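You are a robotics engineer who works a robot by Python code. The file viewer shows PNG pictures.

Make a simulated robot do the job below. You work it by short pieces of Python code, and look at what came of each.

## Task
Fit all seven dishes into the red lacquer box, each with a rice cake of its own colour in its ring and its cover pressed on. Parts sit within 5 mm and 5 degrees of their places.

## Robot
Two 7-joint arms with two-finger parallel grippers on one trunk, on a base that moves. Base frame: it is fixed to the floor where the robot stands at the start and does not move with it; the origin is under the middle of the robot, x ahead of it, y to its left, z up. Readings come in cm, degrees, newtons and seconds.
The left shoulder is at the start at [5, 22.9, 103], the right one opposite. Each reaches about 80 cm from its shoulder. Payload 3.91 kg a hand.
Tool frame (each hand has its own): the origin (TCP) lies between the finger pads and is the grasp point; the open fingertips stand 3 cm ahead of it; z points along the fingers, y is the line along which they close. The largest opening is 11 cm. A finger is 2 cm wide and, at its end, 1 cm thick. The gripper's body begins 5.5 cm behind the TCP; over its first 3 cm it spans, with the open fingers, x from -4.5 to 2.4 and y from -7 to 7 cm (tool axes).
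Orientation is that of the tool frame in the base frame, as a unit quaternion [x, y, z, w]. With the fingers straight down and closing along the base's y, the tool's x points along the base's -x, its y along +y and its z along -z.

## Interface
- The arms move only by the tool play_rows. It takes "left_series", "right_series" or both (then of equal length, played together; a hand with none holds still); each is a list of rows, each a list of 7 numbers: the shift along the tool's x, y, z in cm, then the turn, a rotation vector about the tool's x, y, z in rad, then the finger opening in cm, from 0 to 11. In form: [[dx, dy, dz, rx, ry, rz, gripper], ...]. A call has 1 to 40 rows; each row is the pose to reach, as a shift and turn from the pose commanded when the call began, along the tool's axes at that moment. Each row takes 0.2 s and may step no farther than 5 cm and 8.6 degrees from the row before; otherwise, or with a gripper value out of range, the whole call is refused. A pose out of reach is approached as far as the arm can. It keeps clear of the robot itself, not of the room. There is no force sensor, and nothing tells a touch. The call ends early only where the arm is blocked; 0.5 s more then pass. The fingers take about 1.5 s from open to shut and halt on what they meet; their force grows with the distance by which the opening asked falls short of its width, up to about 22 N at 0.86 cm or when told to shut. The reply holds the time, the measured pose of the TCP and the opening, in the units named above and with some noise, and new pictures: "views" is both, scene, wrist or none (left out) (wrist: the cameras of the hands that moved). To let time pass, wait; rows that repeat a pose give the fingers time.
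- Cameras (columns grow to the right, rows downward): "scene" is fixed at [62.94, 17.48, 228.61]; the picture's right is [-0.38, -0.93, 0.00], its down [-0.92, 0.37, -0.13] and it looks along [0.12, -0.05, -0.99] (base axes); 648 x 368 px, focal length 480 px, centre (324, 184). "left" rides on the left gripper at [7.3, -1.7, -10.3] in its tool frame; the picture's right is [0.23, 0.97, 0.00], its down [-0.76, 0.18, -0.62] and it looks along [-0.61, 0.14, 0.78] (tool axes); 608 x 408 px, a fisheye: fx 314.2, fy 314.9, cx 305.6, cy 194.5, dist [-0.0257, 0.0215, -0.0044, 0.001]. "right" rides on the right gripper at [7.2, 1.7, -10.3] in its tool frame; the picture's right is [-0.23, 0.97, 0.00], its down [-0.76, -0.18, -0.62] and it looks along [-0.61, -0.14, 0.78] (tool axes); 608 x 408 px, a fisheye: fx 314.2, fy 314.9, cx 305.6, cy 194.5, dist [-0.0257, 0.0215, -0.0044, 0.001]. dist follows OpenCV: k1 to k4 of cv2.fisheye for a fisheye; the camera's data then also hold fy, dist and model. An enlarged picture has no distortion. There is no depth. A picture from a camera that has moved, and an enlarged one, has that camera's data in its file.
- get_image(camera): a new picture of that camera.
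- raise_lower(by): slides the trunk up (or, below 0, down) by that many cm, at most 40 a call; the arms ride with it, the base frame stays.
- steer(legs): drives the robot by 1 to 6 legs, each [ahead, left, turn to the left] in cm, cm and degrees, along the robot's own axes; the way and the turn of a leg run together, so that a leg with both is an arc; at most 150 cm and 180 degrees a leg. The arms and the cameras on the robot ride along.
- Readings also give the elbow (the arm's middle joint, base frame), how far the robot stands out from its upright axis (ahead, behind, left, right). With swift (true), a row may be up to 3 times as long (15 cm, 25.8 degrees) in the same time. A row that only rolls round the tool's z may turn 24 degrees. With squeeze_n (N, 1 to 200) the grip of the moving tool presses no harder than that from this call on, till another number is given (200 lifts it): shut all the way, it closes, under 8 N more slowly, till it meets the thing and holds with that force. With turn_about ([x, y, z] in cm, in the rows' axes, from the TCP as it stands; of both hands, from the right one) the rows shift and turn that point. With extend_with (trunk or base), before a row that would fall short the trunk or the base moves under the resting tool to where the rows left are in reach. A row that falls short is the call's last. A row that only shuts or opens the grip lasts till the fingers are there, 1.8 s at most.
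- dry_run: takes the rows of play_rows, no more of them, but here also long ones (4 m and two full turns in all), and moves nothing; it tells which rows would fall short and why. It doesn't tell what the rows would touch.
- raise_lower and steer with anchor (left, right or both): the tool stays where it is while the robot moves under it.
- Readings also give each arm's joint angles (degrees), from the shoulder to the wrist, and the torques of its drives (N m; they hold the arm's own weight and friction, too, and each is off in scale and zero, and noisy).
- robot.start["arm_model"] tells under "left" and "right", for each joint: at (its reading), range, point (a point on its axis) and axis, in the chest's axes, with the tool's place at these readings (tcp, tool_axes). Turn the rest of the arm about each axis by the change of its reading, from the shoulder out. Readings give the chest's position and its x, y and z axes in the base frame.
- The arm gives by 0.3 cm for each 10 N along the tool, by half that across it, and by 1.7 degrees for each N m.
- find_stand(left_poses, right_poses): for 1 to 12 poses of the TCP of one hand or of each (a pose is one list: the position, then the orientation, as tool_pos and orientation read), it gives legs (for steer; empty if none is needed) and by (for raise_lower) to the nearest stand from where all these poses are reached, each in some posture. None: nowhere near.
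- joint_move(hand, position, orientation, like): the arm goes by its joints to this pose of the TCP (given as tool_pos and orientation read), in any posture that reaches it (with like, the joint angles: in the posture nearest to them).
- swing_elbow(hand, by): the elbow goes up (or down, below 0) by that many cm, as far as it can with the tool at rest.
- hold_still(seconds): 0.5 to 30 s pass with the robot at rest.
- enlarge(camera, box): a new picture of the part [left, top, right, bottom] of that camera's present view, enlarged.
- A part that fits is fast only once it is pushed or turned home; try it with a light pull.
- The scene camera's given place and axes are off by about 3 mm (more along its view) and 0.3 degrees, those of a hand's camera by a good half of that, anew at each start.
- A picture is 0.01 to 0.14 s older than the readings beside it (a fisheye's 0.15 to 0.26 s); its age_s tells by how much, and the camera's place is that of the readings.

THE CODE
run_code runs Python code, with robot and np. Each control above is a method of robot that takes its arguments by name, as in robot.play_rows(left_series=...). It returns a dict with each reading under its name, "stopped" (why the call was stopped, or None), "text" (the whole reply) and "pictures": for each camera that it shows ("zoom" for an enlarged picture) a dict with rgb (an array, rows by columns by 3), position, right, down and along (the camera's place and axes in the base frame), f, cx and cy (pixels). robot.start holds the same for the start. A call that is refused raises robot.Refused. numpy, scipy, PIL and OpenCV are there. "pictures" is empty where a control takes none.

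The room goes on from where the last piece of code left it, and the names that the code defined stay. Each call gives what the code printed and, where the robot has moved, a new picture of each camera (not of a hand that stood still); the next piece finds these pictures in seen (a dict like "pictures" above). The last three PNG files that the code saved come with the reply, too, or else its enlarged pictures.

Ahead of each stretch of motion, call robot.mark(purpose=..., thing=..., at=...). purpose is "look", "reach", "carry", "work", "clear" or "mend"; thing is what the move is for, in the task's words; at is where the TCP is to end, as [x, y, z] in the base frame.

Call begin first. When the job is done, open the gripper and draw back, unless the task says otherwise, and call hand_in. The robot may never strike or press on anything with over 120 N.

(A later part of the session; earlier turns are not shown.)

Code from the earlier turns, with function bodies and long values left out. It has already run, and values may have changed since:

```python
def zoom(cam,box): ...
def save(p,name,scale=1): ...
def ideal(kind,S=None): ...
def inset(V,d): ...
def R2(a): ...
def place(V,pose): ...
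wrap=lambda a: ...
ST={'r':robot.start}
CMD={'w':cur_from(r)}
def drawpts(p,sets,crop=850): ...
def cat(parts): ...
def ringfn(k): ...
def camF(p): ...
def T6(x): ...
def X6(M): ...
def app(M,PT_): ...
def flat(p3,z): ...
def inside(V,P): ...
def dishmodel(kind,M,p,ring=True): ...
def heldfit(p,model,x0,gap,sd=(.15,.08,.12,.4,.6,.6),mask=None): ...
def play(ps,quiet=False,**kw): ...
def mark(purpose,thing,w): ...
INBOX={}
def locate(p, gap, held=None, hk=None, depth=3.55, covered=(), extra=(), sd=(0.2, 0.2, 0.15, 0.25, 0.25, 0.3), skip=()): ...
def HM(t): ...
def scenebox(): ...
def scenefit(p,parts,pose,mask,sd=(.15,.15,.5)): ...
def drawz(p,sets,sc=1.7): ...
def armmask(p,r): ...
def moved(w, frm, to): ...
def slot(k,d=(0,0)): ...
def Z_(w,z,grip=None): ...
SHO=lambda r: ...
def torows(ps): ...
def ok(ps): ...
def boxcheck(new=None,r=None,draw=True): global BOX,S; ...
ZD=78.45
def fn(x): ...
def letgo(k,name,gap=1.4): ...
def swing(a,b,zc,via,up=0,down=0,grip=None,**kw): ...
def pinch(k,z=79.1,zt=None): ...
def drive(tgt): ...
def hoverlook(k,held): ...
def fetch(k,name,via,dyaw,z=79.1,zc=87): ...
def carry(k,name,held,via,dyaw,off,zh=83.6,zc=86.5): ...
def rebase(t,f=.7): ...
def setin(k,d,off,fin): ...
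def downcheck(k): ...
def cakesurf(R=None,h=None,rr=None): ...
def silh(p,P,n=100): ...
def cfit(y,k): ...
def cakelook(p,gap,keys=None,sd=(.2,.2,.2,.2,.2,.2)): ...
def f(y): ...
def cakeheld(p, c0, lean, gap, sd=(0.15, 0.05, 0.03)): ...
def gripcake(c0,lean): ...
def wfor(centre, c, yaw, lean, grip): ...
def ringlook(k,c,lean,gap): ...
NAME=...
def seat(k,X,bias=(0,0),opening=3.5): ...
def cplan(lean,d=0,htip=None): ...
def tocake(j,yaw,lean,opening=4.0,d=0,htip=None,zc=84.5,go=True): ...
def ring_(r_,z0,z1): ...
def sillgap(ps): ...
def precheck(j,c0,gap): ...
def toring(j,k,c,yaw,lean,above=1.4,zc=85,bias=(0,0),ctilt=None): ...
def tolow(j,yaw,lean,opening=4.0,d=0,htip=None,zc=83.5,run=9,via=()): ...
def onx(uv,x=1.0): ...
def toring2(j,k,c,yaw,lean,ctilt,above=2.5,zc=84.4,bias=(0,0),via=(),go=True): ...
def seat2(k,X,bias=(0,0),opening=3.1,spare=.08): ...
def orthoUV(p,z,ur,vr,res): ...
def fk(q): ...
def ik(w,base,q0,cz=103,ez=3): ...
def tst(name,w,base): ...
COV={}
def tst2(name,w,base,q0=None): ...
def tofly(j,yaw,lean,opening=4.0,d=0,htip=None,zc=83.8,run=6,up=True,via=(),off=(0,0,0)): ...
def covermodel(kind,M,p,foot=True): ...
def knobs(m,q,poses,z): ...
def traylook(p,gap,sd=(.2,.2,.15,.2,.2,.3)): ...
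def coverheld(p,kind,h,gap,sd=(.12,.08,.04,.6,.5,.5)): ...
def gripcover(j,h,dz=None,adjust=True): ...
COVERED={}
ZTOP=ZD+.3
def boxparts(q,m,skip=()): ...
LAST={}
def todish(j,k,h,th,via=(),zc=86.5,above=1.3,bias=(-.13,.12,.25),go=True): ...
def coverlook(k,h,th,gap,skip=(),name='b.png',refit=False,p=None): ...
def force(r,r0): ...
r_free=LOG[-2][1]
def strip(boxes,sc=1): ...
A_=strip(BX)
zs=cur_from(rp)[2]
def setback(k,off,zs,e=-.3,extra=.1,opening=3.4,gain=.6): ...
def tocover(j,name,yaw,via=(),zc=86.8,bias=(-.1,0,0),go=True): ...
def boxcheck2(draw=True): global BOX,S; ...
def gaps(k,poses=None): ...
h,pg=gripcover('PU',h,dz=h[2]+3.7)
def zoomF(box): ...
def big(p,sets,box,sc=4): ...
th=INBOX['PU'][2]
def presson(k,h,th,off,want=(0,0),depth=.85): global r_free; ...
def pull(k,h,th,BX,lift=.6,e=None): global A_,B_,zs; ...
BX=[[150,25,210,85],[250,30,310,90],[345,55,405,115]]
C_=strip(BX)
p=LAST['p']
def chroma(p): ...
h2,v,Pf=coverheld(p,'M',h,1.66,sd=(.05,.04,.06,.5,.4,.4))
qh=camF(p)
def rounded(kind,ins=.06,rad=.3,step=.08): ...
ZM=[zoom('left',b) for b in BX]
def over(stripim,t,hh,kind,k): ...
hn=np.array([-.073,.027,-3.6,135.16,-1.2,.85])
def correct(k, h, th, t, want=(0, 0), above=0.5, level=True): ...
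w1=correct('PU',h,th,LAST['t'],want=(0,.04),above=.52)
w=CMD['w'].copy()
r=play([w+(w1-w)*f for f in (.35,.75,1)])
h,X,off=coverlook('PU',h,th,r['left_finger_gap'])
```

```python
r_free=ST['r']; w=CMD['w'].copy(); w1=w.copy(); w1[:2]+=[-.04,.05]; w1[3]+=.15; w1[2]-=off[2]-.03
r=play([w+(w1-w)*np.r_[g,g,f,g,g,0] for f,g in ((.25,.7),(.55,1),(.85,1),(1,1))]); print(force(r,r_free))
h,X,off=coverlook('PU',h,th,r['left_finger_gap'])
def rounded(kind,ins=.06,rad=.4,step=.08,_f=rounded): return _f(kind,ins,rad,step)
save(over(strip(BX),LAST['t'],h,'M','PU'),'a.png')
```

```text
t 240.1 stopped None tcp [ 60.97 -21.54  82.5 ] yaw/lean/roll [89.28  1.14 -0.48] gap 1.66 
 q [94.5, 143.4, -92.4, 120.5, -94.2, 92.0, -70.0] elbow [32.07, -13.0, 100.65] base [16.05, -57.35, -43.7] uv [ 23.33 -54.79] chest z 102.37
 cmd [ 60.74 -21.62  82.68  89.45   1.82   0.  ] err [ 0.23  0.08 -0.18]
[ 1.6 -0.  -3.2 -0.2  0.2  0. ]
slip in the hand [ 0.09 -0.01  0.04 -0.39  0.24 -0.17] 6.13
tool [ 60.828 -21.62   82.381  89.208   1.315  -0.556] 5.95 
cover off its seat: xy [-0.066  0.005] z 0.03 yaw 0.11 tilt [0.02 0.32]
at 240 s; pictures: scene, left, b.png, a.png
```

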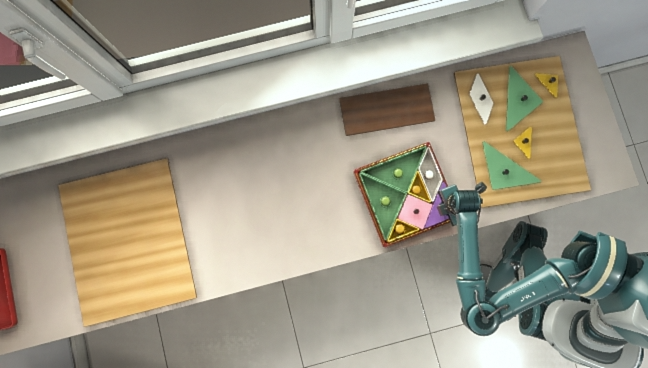

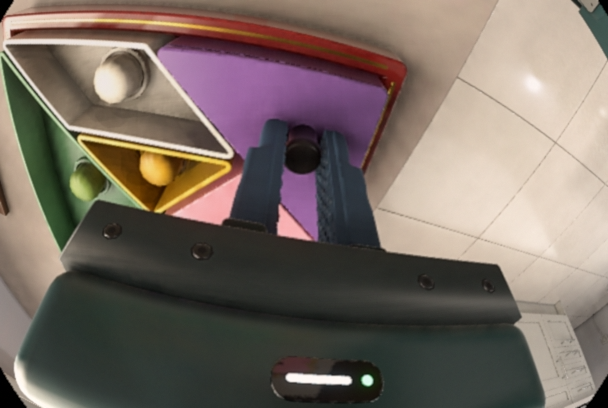

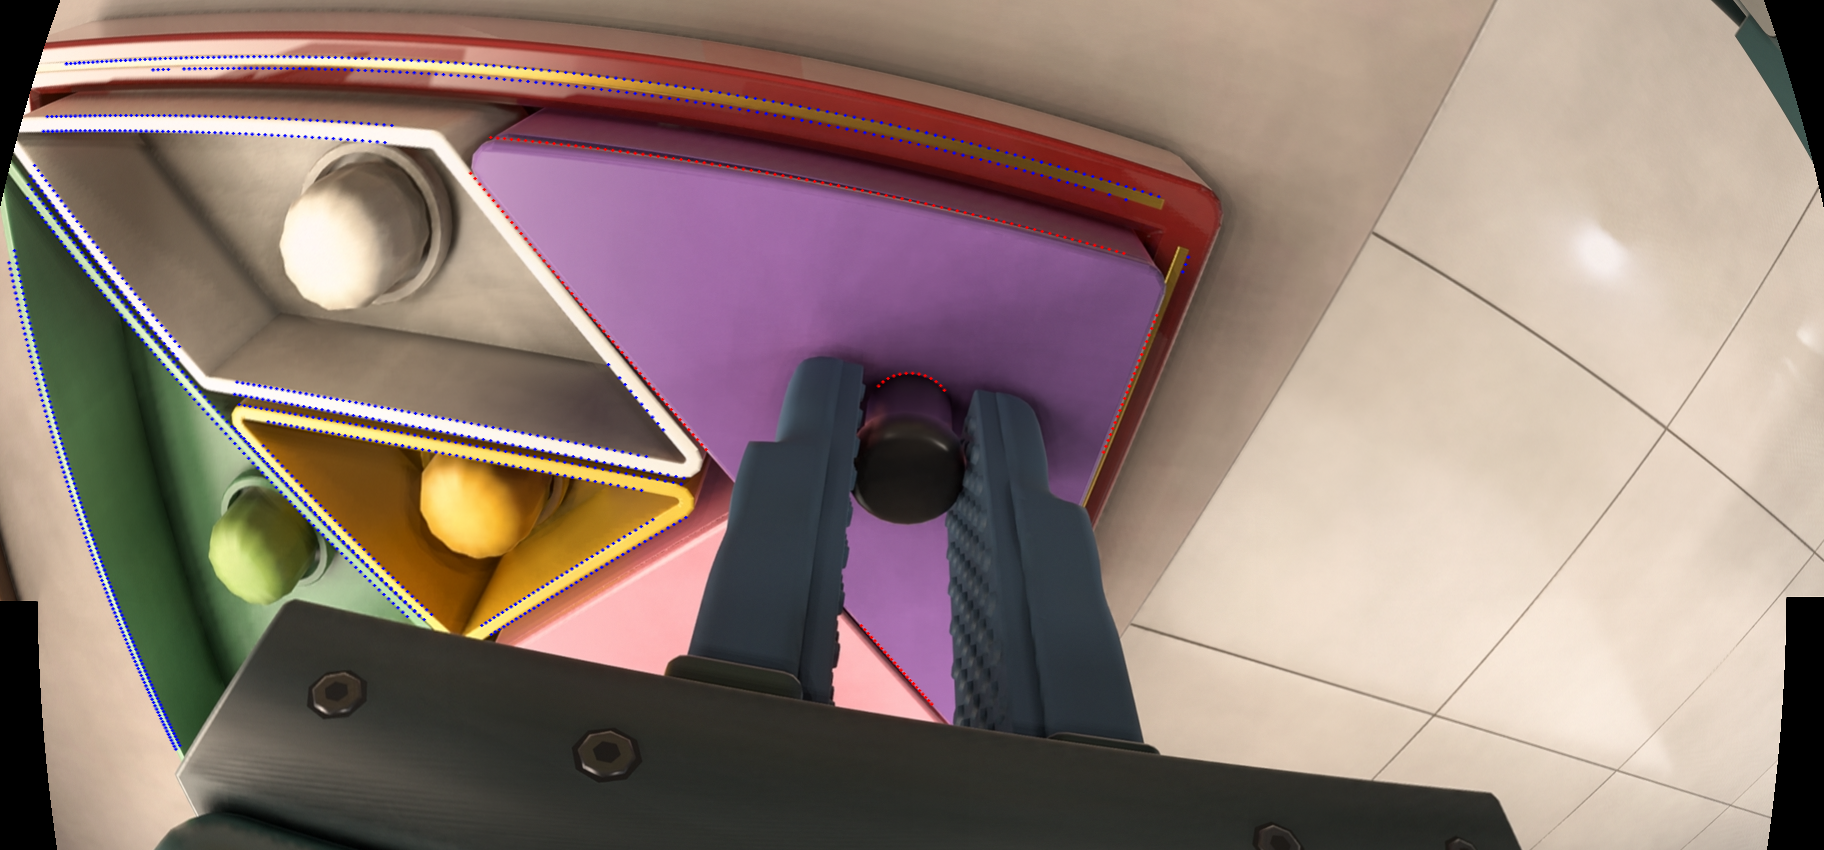

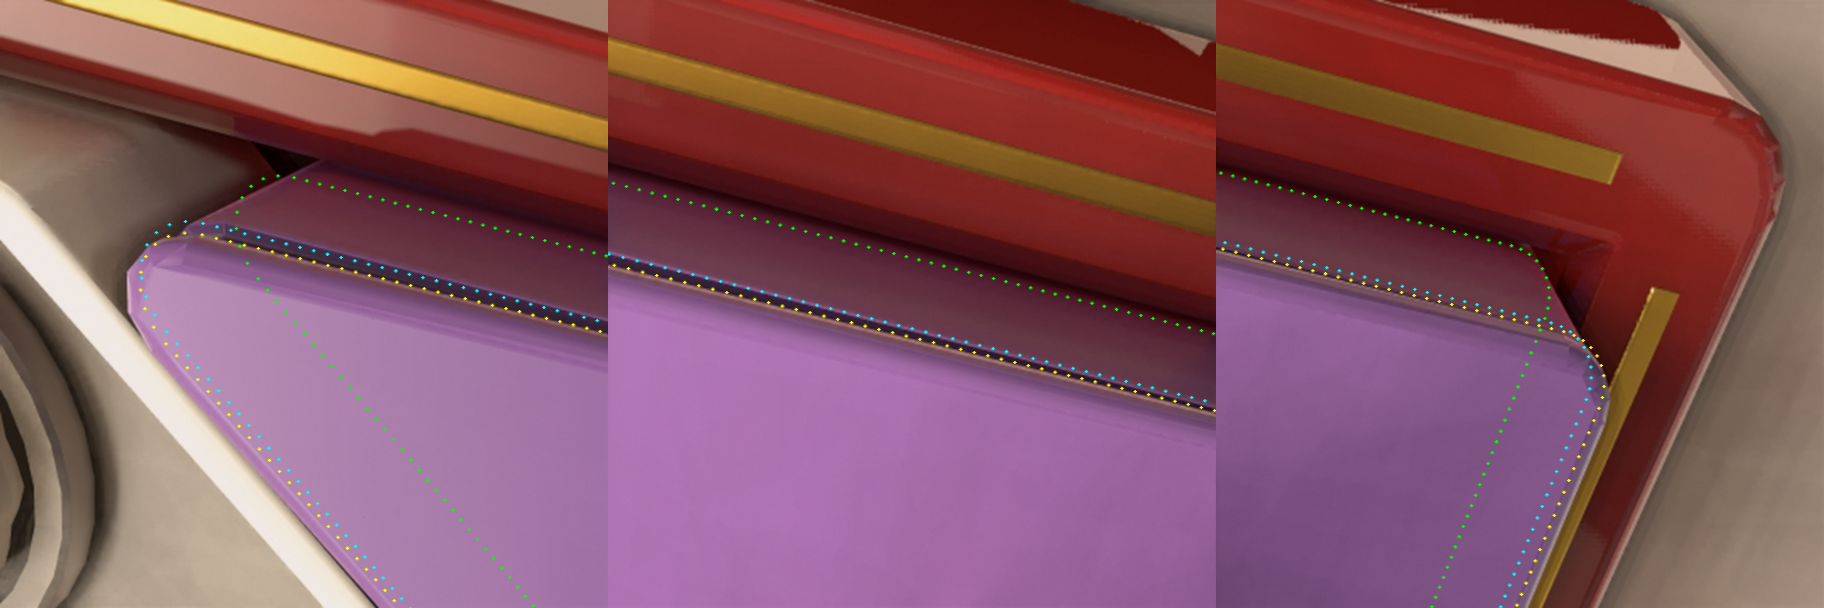

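```python
w=CMD['w'].copy(); mark('work','purple cover',Z_(w,w[2]-.2))
r=play([Z_(w,w[2]-d*.92) for d in (.25,.55,.85,1)]); print('pressed: force',force(r,r_free))
h,X,off=coverlook('PU',h,th,r['left_finger_gap']); save(strip(BX),'a.png')
```

```text
t 241.1 stopped None tcp [ 60.82 -21.5   82.35] yaw/lean/roll [89.28  1.46 -0.64] gap 1.66 
 q [94.9, 143.3, -92.8, 120.3, -94.8, 92.1, -70.0] elbow [32.13, -13.24, 100.25] base [16.04, -57.35, -43.7] uv [ 23.32 -54.79] chest z 102.34
 cmd [ 60.74 -21.62  81.76  89.45   1.82   0.  ] err [0.08 0.12 0.59]
pressed: force [  6.5  -1.8 -24.3  -0.3   0.5  -0. ]
slip in the hand [ 0.   -0.01  0.04 -0.16  0.01  0.03] 7.37
tool [ 60.809 -21.598  82.169  89.162   1.499  -0.711] 5.87 
cover off its seat: xy [-0.075  0.038] z -0.18 yaw 0.06 tilt [0.26 0.3 ]
at 241 s; pictures: scene, b.png, a.png
```

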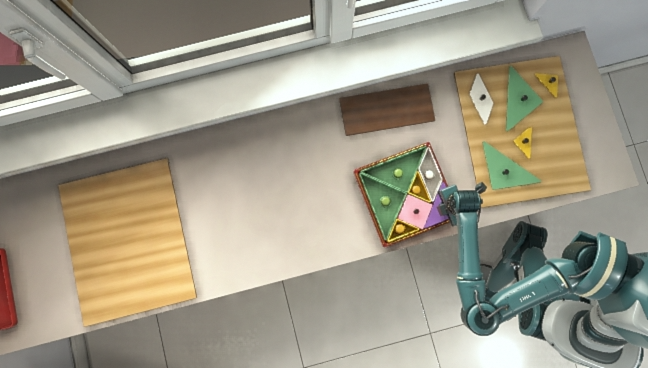

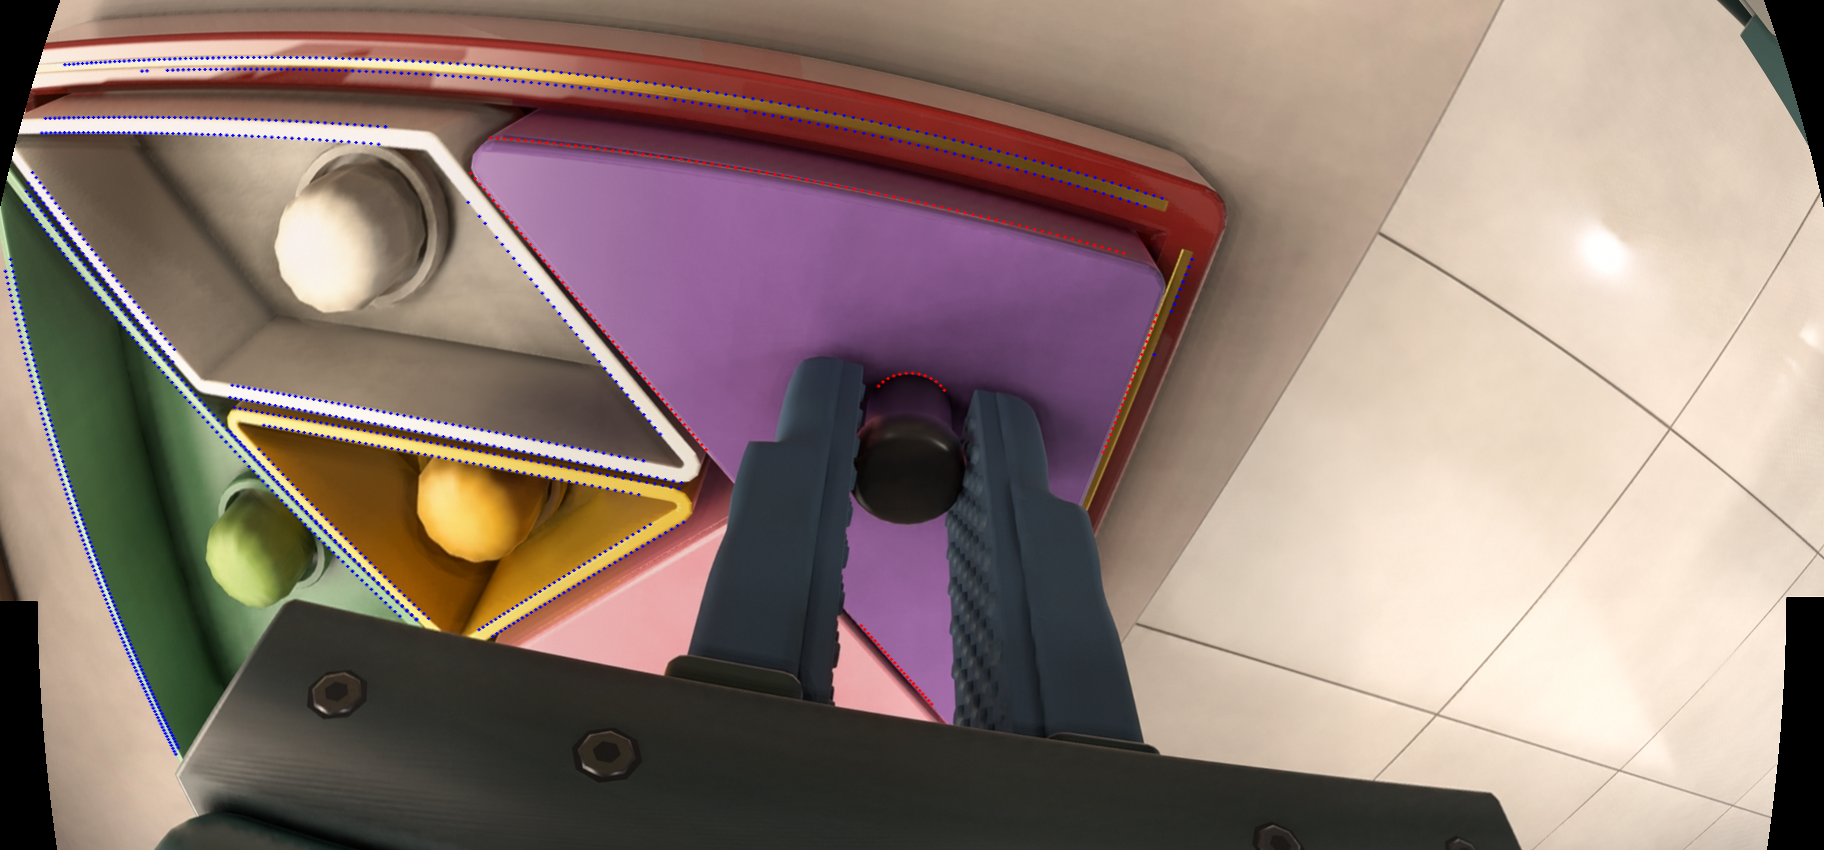

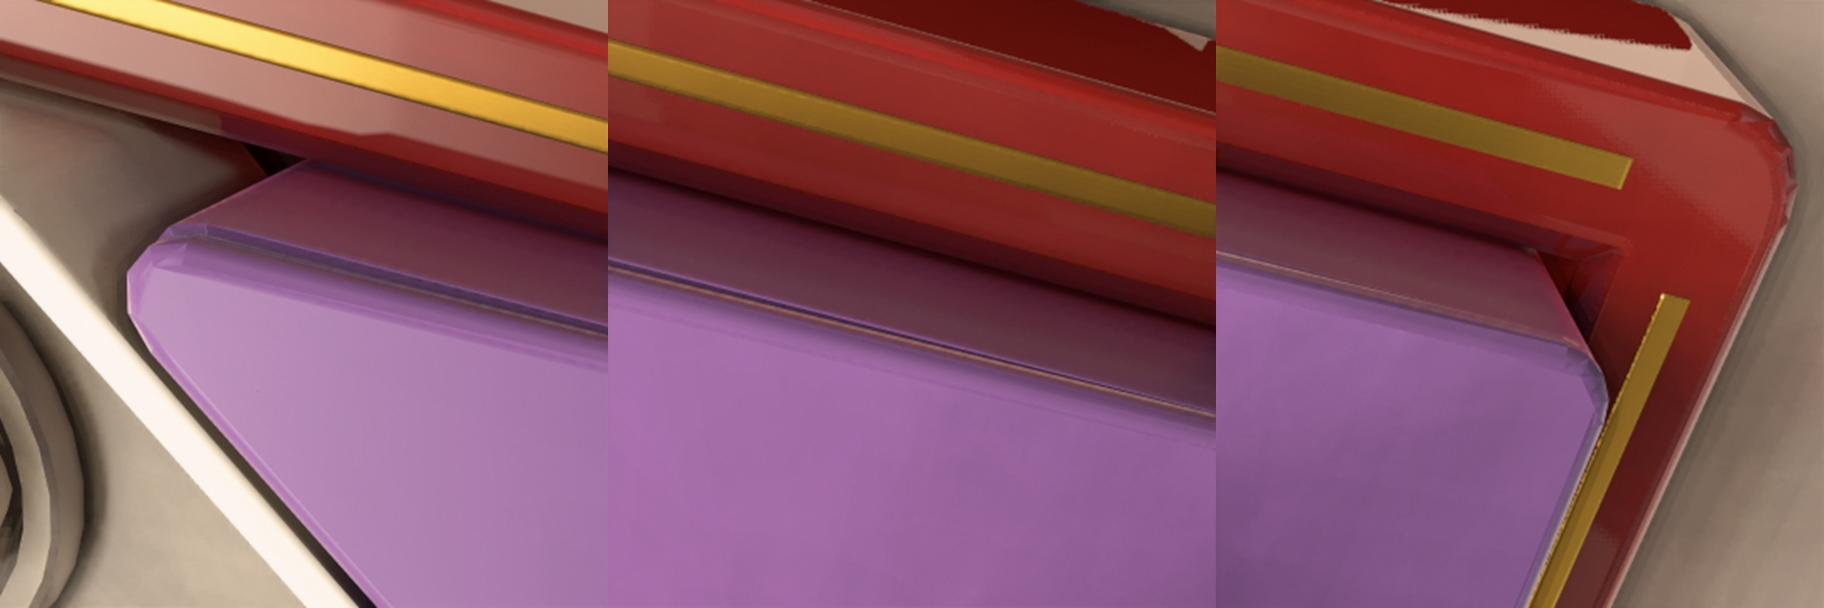

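```python
h,X,off=pull('PU',h,th,BX,lift=.7,e=-.35)
```

```text
force [ 1.1 -0.   1.7 -0.4  0.2  0. ]
slip in the hand [-0.   -0.02  0.09  0.06  0.41 -0.01] 4.64
tool [ 60.947 -21.641  82.786  89.182   1.434  -0.548] 5.89 
cover off its seat: xy [ 0.052 -0.009] z 0.43 yaw 0.08 tilt [0.1  0.23]
lifted by 0.62
at 242 s; pictures: scene, left, a.png, b.png
```

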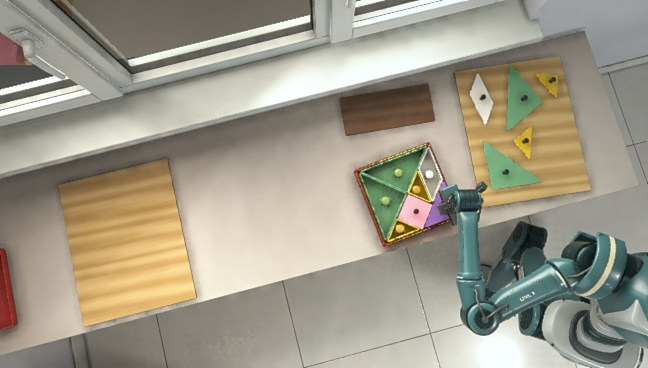

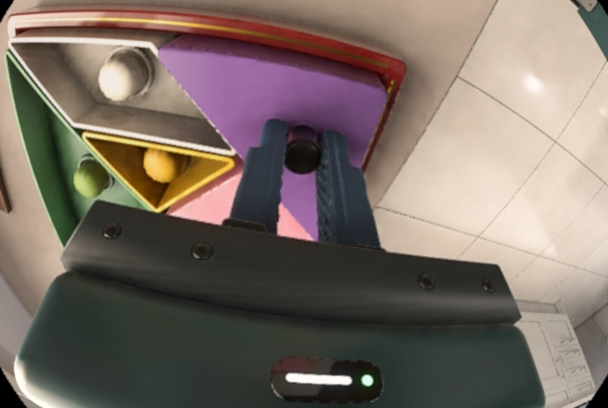

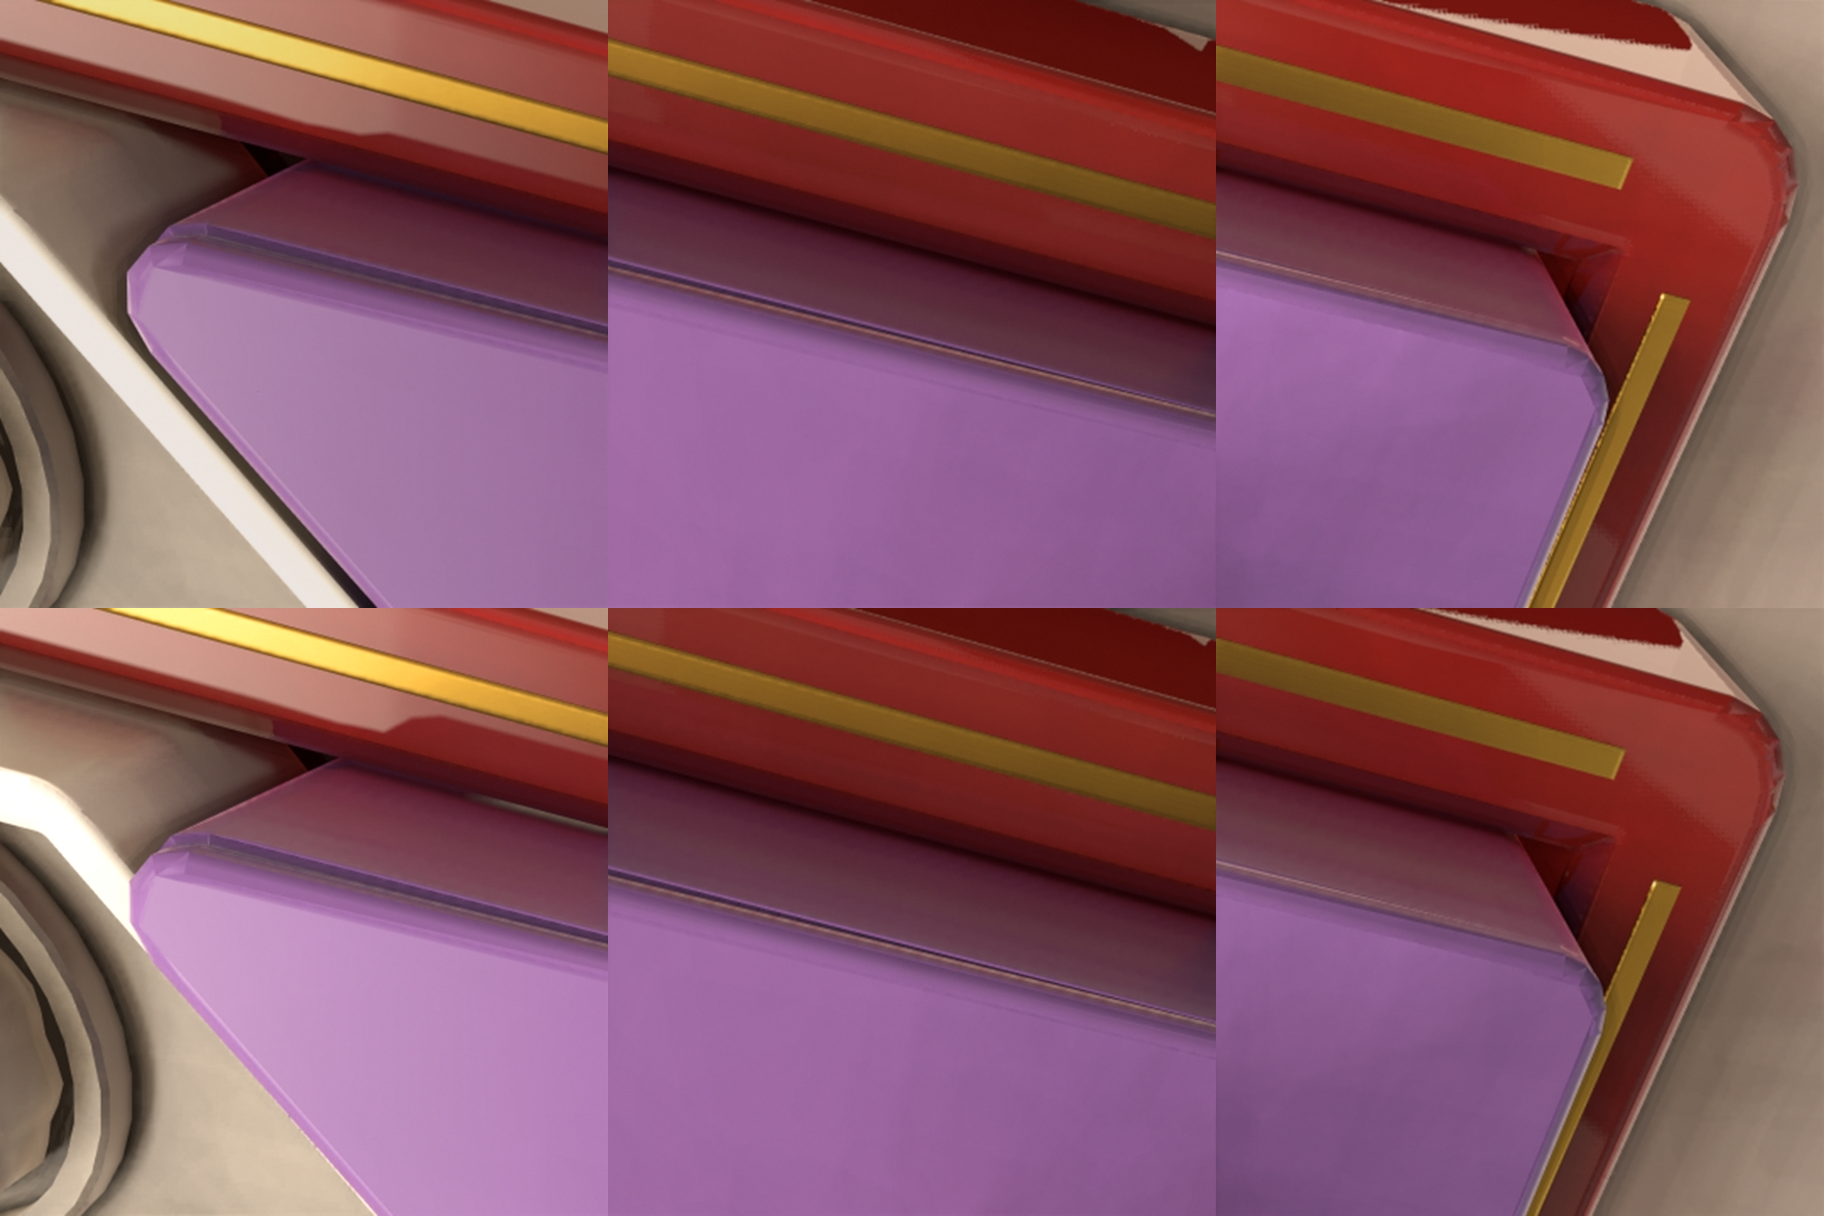

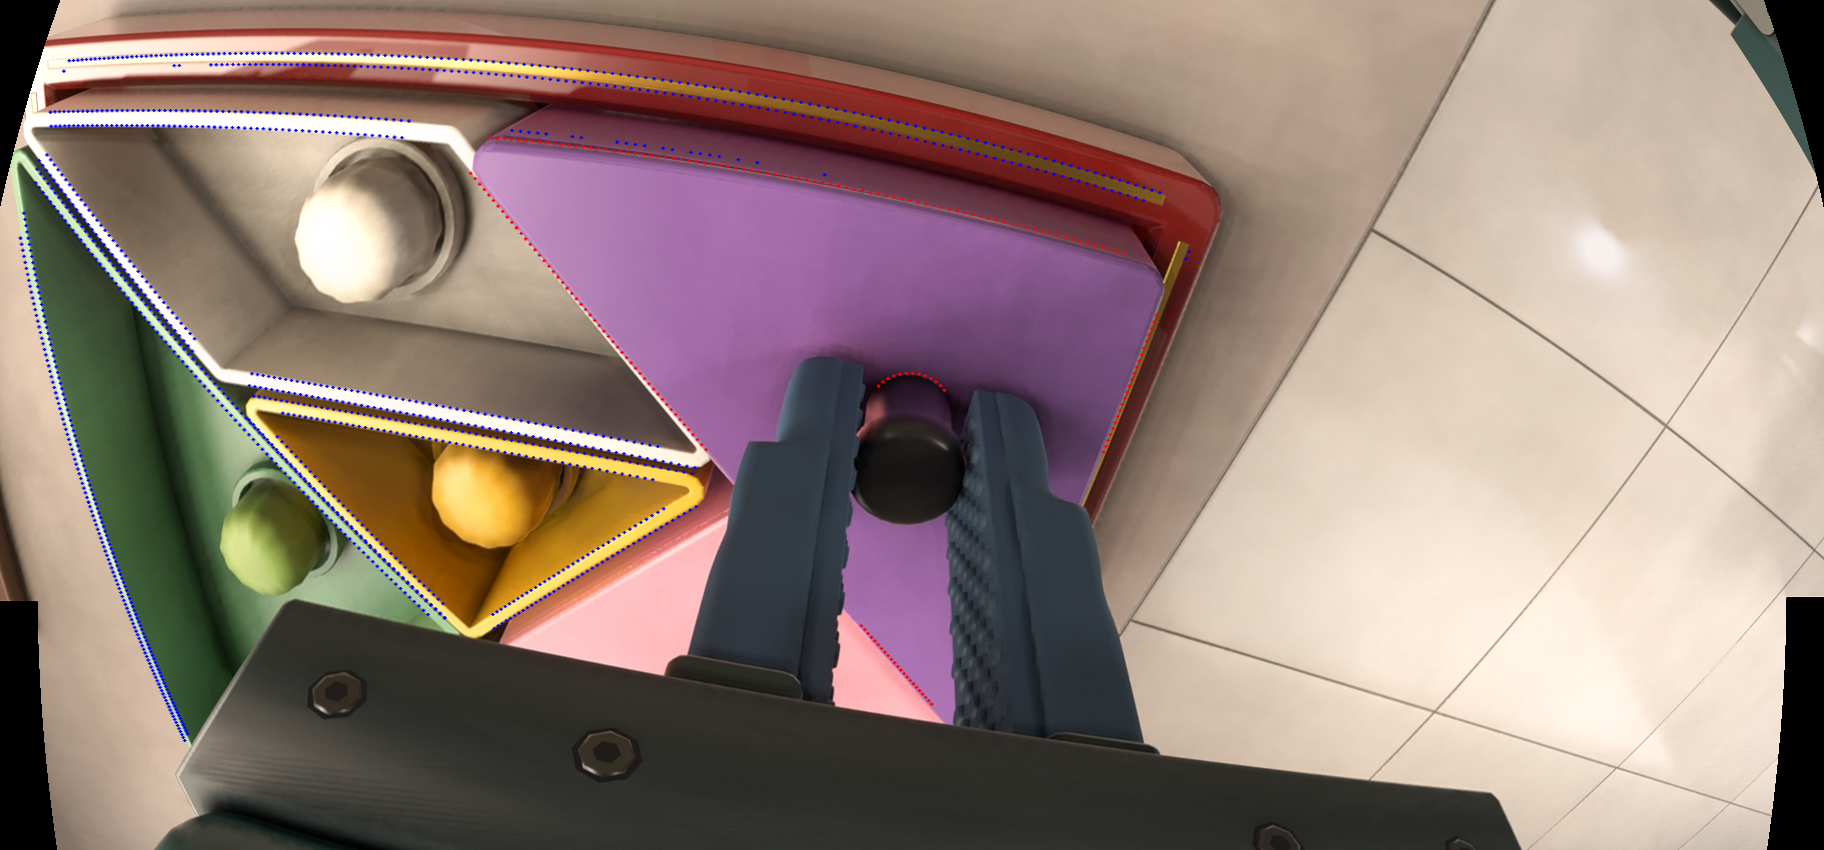

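```python
def setback(k,off,lifted,want=(0,0),extra=.17,opening=3.6,gain=.7):
    w=CMD['w'].copy(); w1=w.copy(); w1[:2]+=gain*(np.array(want)-off[:2]); z=w[2]-lifted-extra
    r=play([Z_(w1,w[2]-.45*lifted),Z_(w1,w[2]-.9*lifted),Z_(w1,z)],quiet=True,squeeze_n=6); F=force(r,r_free)
    mark('clear',NAME[k]+' cover',Z_(w1,87)); r=play([Z_(w1,z,opening)],quiet=True); COVERED[k]=True; print('force',F,'let go at',np.round(r['left_tool_pos'],2),'seat z',round(zs,2),'gap',r['left_finger_gap'])
setback('PU',off,.62,want=(-.04,-.03))
h,X,off=coverlook('PU',h,th,ST['r']['left_finger_gap'],skip=('PU',))
```

```text
force [ 1.3 -1.8 -2.8 -0.2  0.2 -0.1] let go at [ 60.88 -21.72  82.13] seat z 82.26 gap 3.59
slip in the hand [ 0.15 -0.06  0.12 -0.17  0.23 -0.18] 6.92
tool [ 60.862 -21.723  82.045  89.075   1.376  -0.542] 5.94 
cover off its seat: xy [-0.033 -0.094] z -0.31 yaw -0.02 tilt [0.06 0.26]
at 244 s; pictures: scene, left, b.png
```

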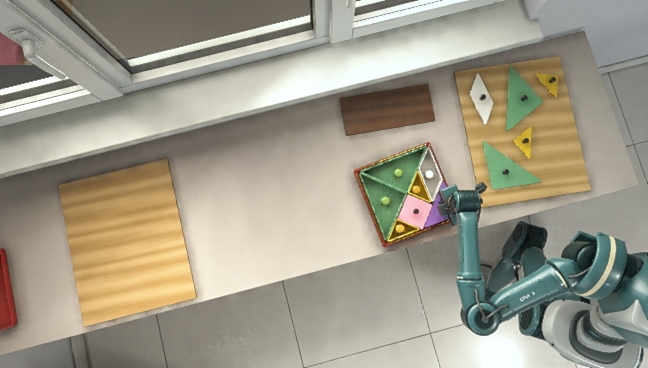

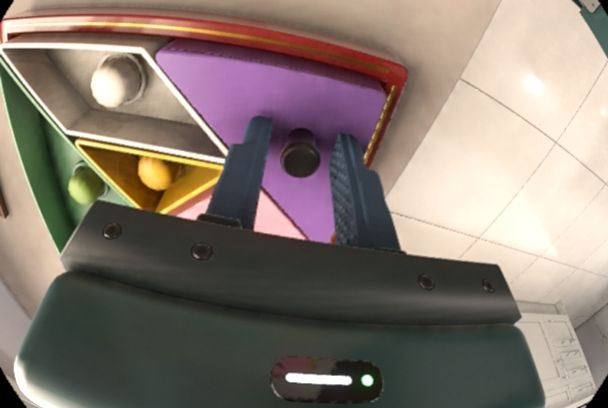

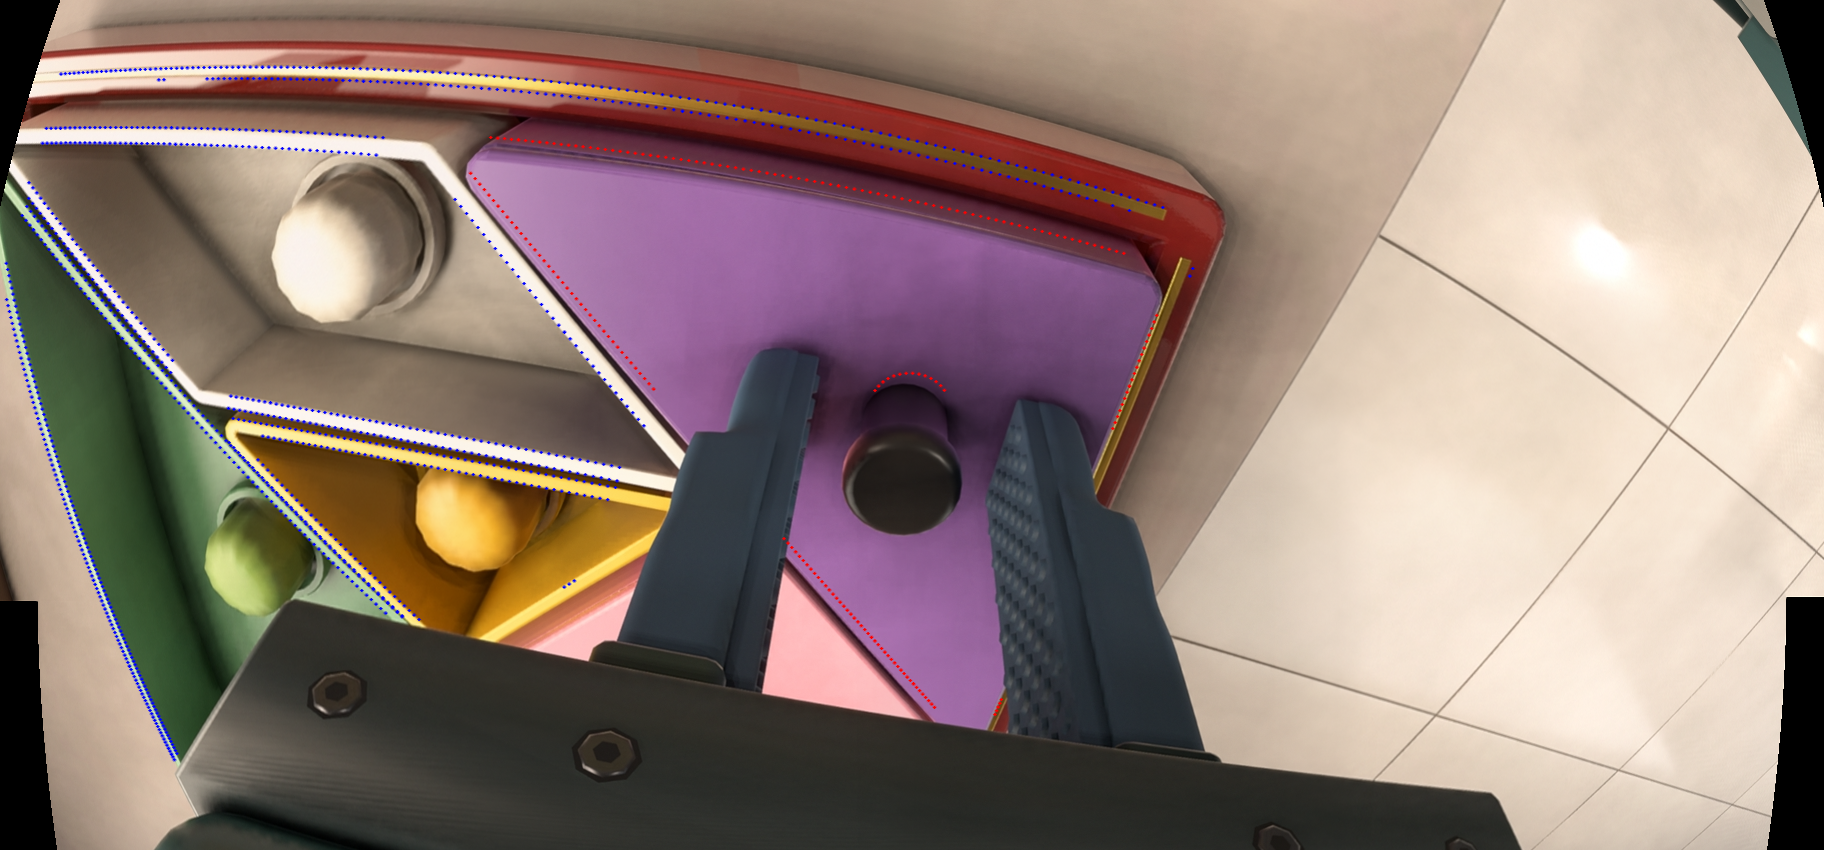

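```python
h=tocover('WH','white',COV['WH'][2]-3,bias=(-.2,.1,.45),via=[(78,-40)])
boxcheck2()
```

```text
to [ 89.11 -48.74  79.27  88.78   0.     3.8 ] 17 rows; sill 2.3
[[ 60.7 -21.6  84.8  89.5   1.8   3.6]
 [ 61.6 -22.7  86.8  89.4   1.8   3.6]
 [ 64.2 -25.4  86.8  89.4   1.6   3.6]
 [ 67.  -28.3  86.8  89.3   1.4   3.7]
 [ 69.7 -31.2  86.8  89.2   1.2   3.7]
 [ 84.5 -45.1  86.8  88.9   0.3   3.8]
 [ 87.2 -47.3  86.3  88.8   0.1   3.8]
 [ 88.8 -48.5  84.3  88.8   0.    3.8]
 [ 89.1 -48.7  82.1  88.8   0.    3.8]
 [ 89.1 -48.7  80.5  88.8   0.    3.8]
 [ 89.1 -48.7  79.6  88.8   0.    3.8]]
t 247.7 stopped None tcp [ 89.23 -48.86  79.28] yaw/lean/roll [88.38 -0.32 -0.33] gap 3.69 
 q [82.8, 69.3, -87.1, 62.3, -90.3, 84.9, -54.9] elbow [64.13, -32.6, 100.71] base [16.05, -57.35, -43.7] uv [ 23.33 -54.79] chest z 102.16
 cmd [ 89.11 -48.74  79.27  88.78   0.     3.8 ] err [ 0.12 -0.12  0.01]
tool [ 89.158 -48.896  79.533  88.352  -0.381  -0.453] 5.13 cover in hand frame [ 0.086 -0.12  -4.014  3.429 -0.407  0.429]
box [ 69.588 -13.219  -1.249] 4.6 0.9
G2 [ 69.811  -6.135 268.551] moved [ 0. -0.  0.] off slot [ 0.07  0.06 -0.2 ] 6.1 1.0
Y2 [60.173 -6.857 -0.968] moved [ 0.01 -0.01  0.07] off slot [-0.04  0.16  0.28] 7.3 0.99
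G1 [ 76.626 -13.382 178.898] moved [-0. -0.  0.] off slot [ 0.01 -0.01  0.15] 6.3 1.0
WH [ 72.421 -22.34   88.314] moved [-0.  0. -0.] off slot [ 0.03 -0.06 -0.44] 7.4 1.0
Y1 [ 69.6   -16.701  88.885] moved [-0.   -0.    0.02] off slot [0.09 0.03 0.13] 7.6 1.0
PK [ 63.335 -13.032  44.114] moved [ 0.03  0.04 -0.36] off slot [-0.26  0.05  0.36] 7.5 1.0
PU [ 60.862 -21.649 224.272] moved [-0.04 -0.03  0.01] off slot [-0.05 -0.13  0.52] 6.9 1.0
at 248 s; pictures: scene, left, b.png, a.png
```

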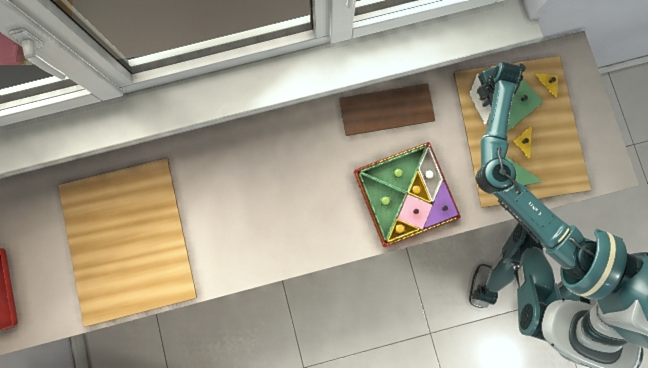

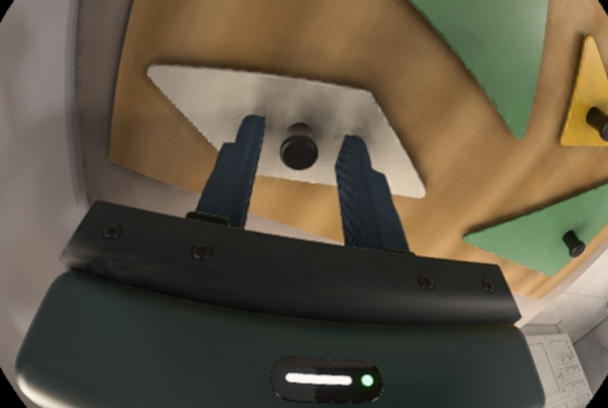

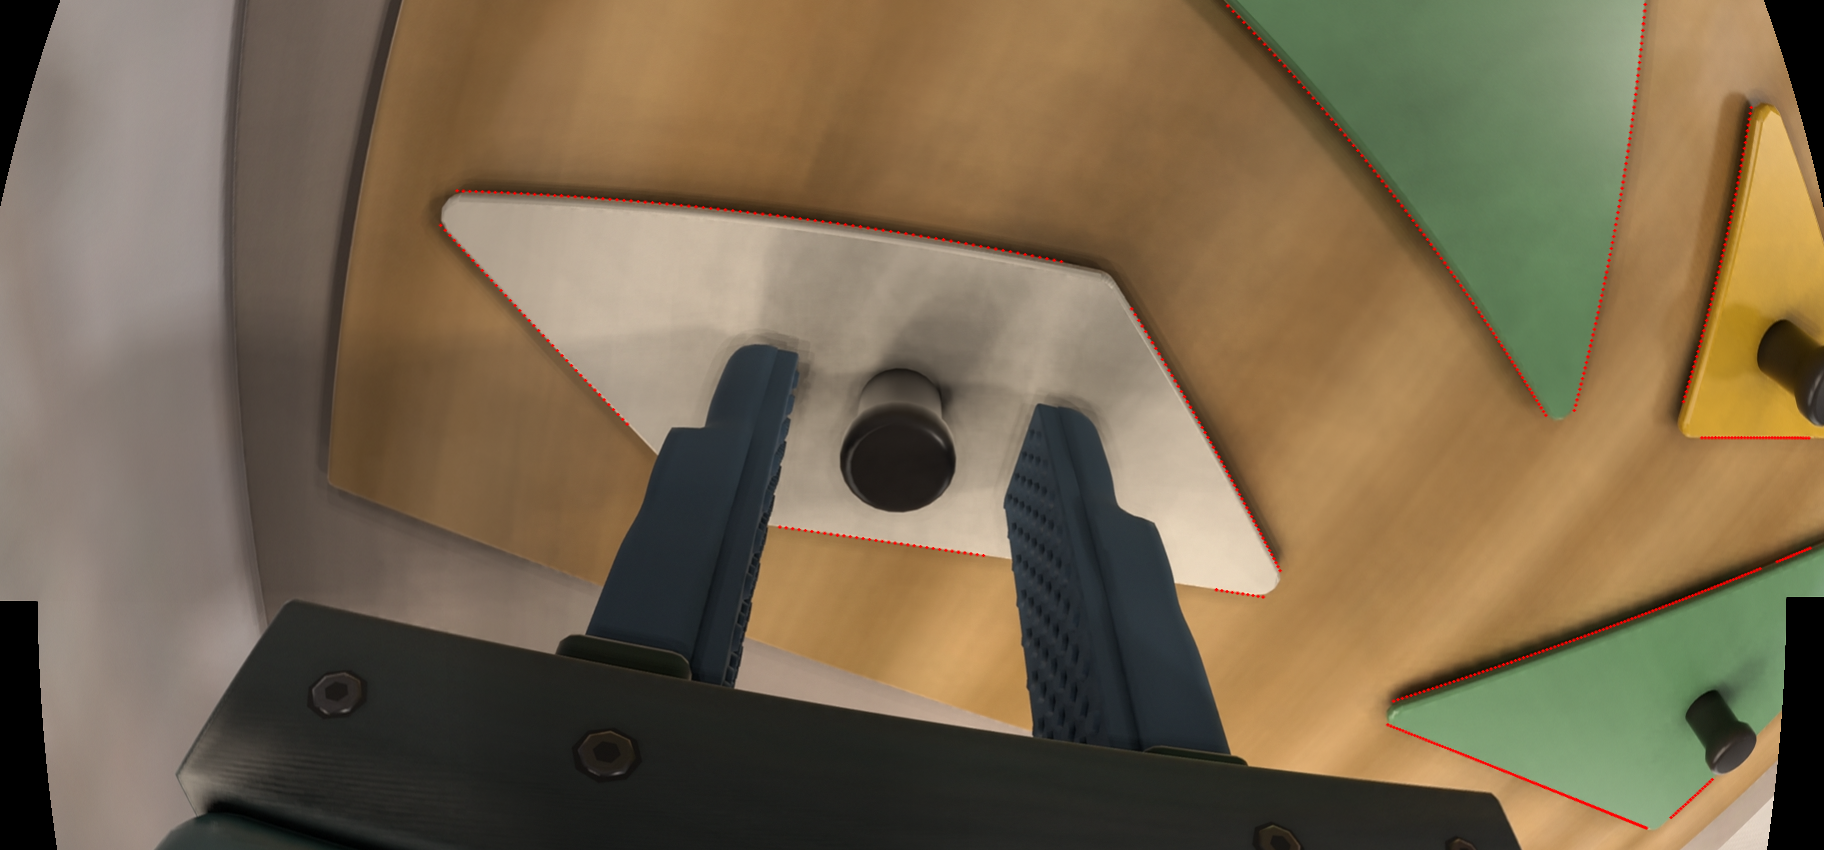

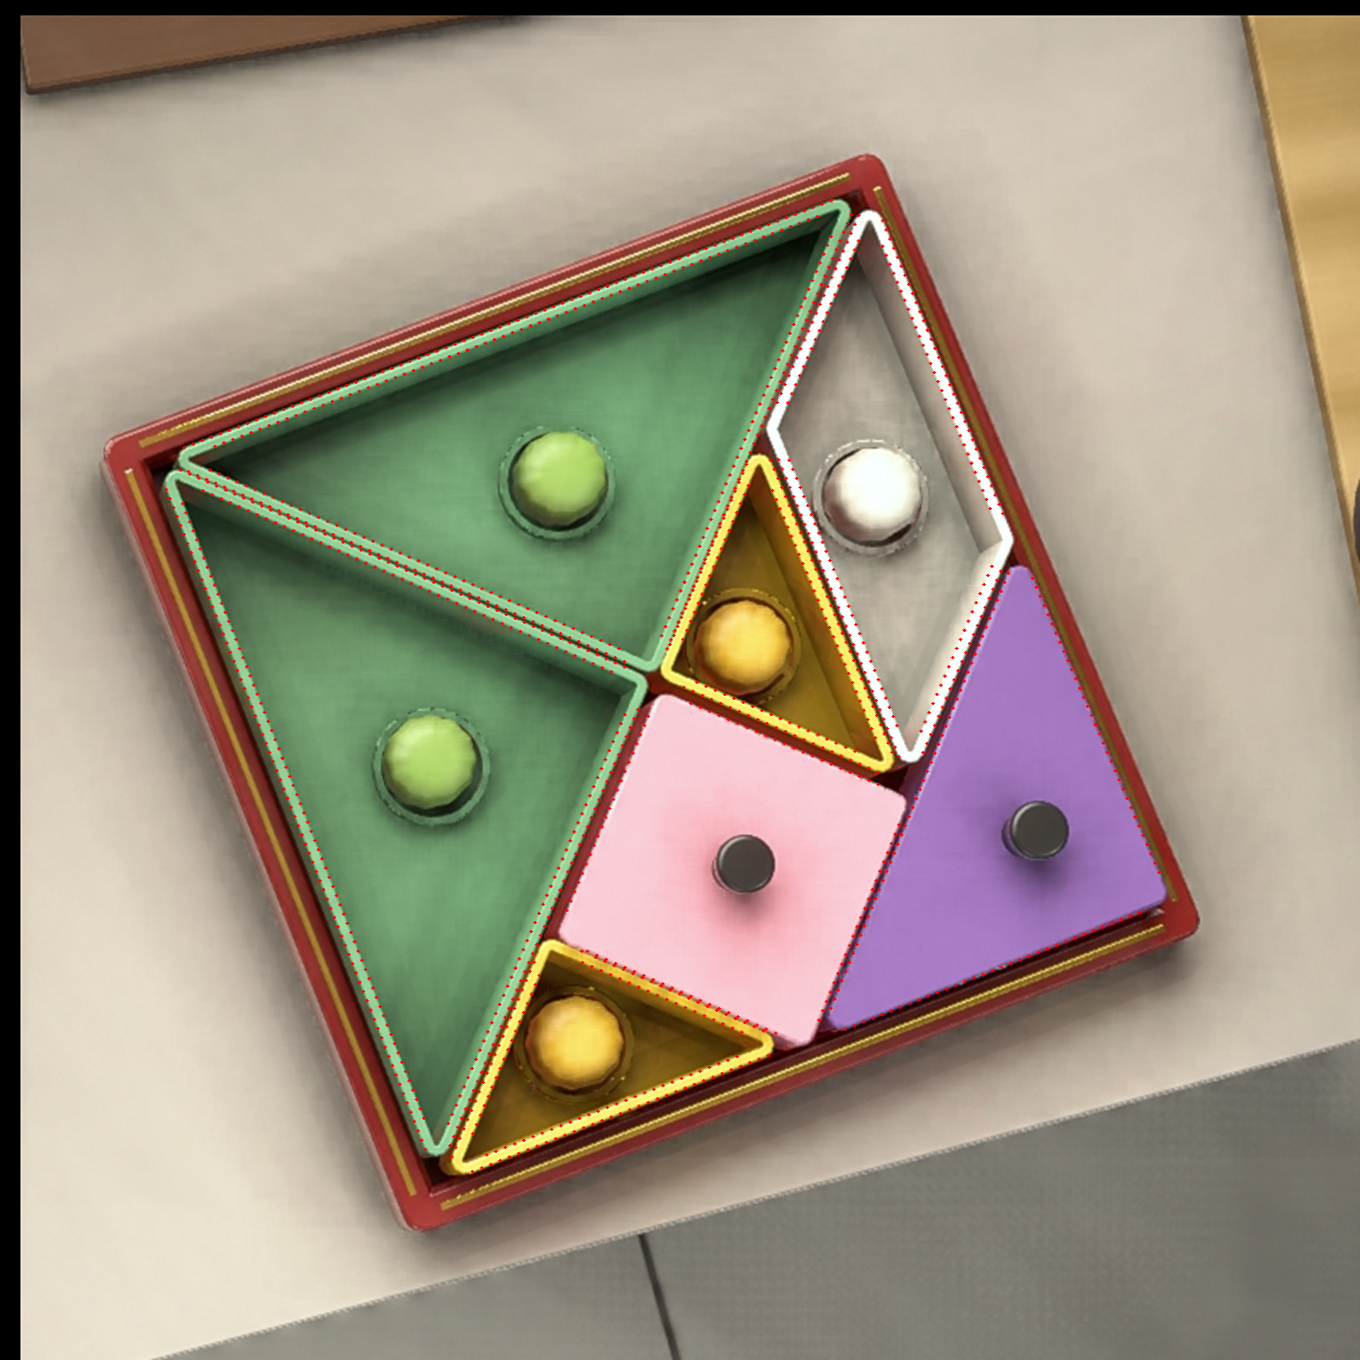

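```python
h,pg=gripcover('WH',h,dz=-.33)
```

```text
t 249.1 stopped None tcp [ 89.3  -48.7   78.97] yaw/lean/roll [88.38 -0.32 -0.33] gap 1.66 
 q [82.5, 69.1, -87.2, 61.7, -90.2, 84.5, -55.3] elbow [64.11, -32.67, 100.57] base [16.05, -57.35, -43.7] uv [ 23.33 -54.79] chest z 102.16
 cmd [ 89.23 -48.66  78.94  88.78   0.     0.  ] err [ 0.07 -0.04  0.03]
expected [ 0.04  0.   -3.7   3.43 -0.41  0.43] held [ 0.033  0.014 -3.495  3.333 -0.613  0.142] 6.45
at 249 s; pictures: scene, left, c.png
```

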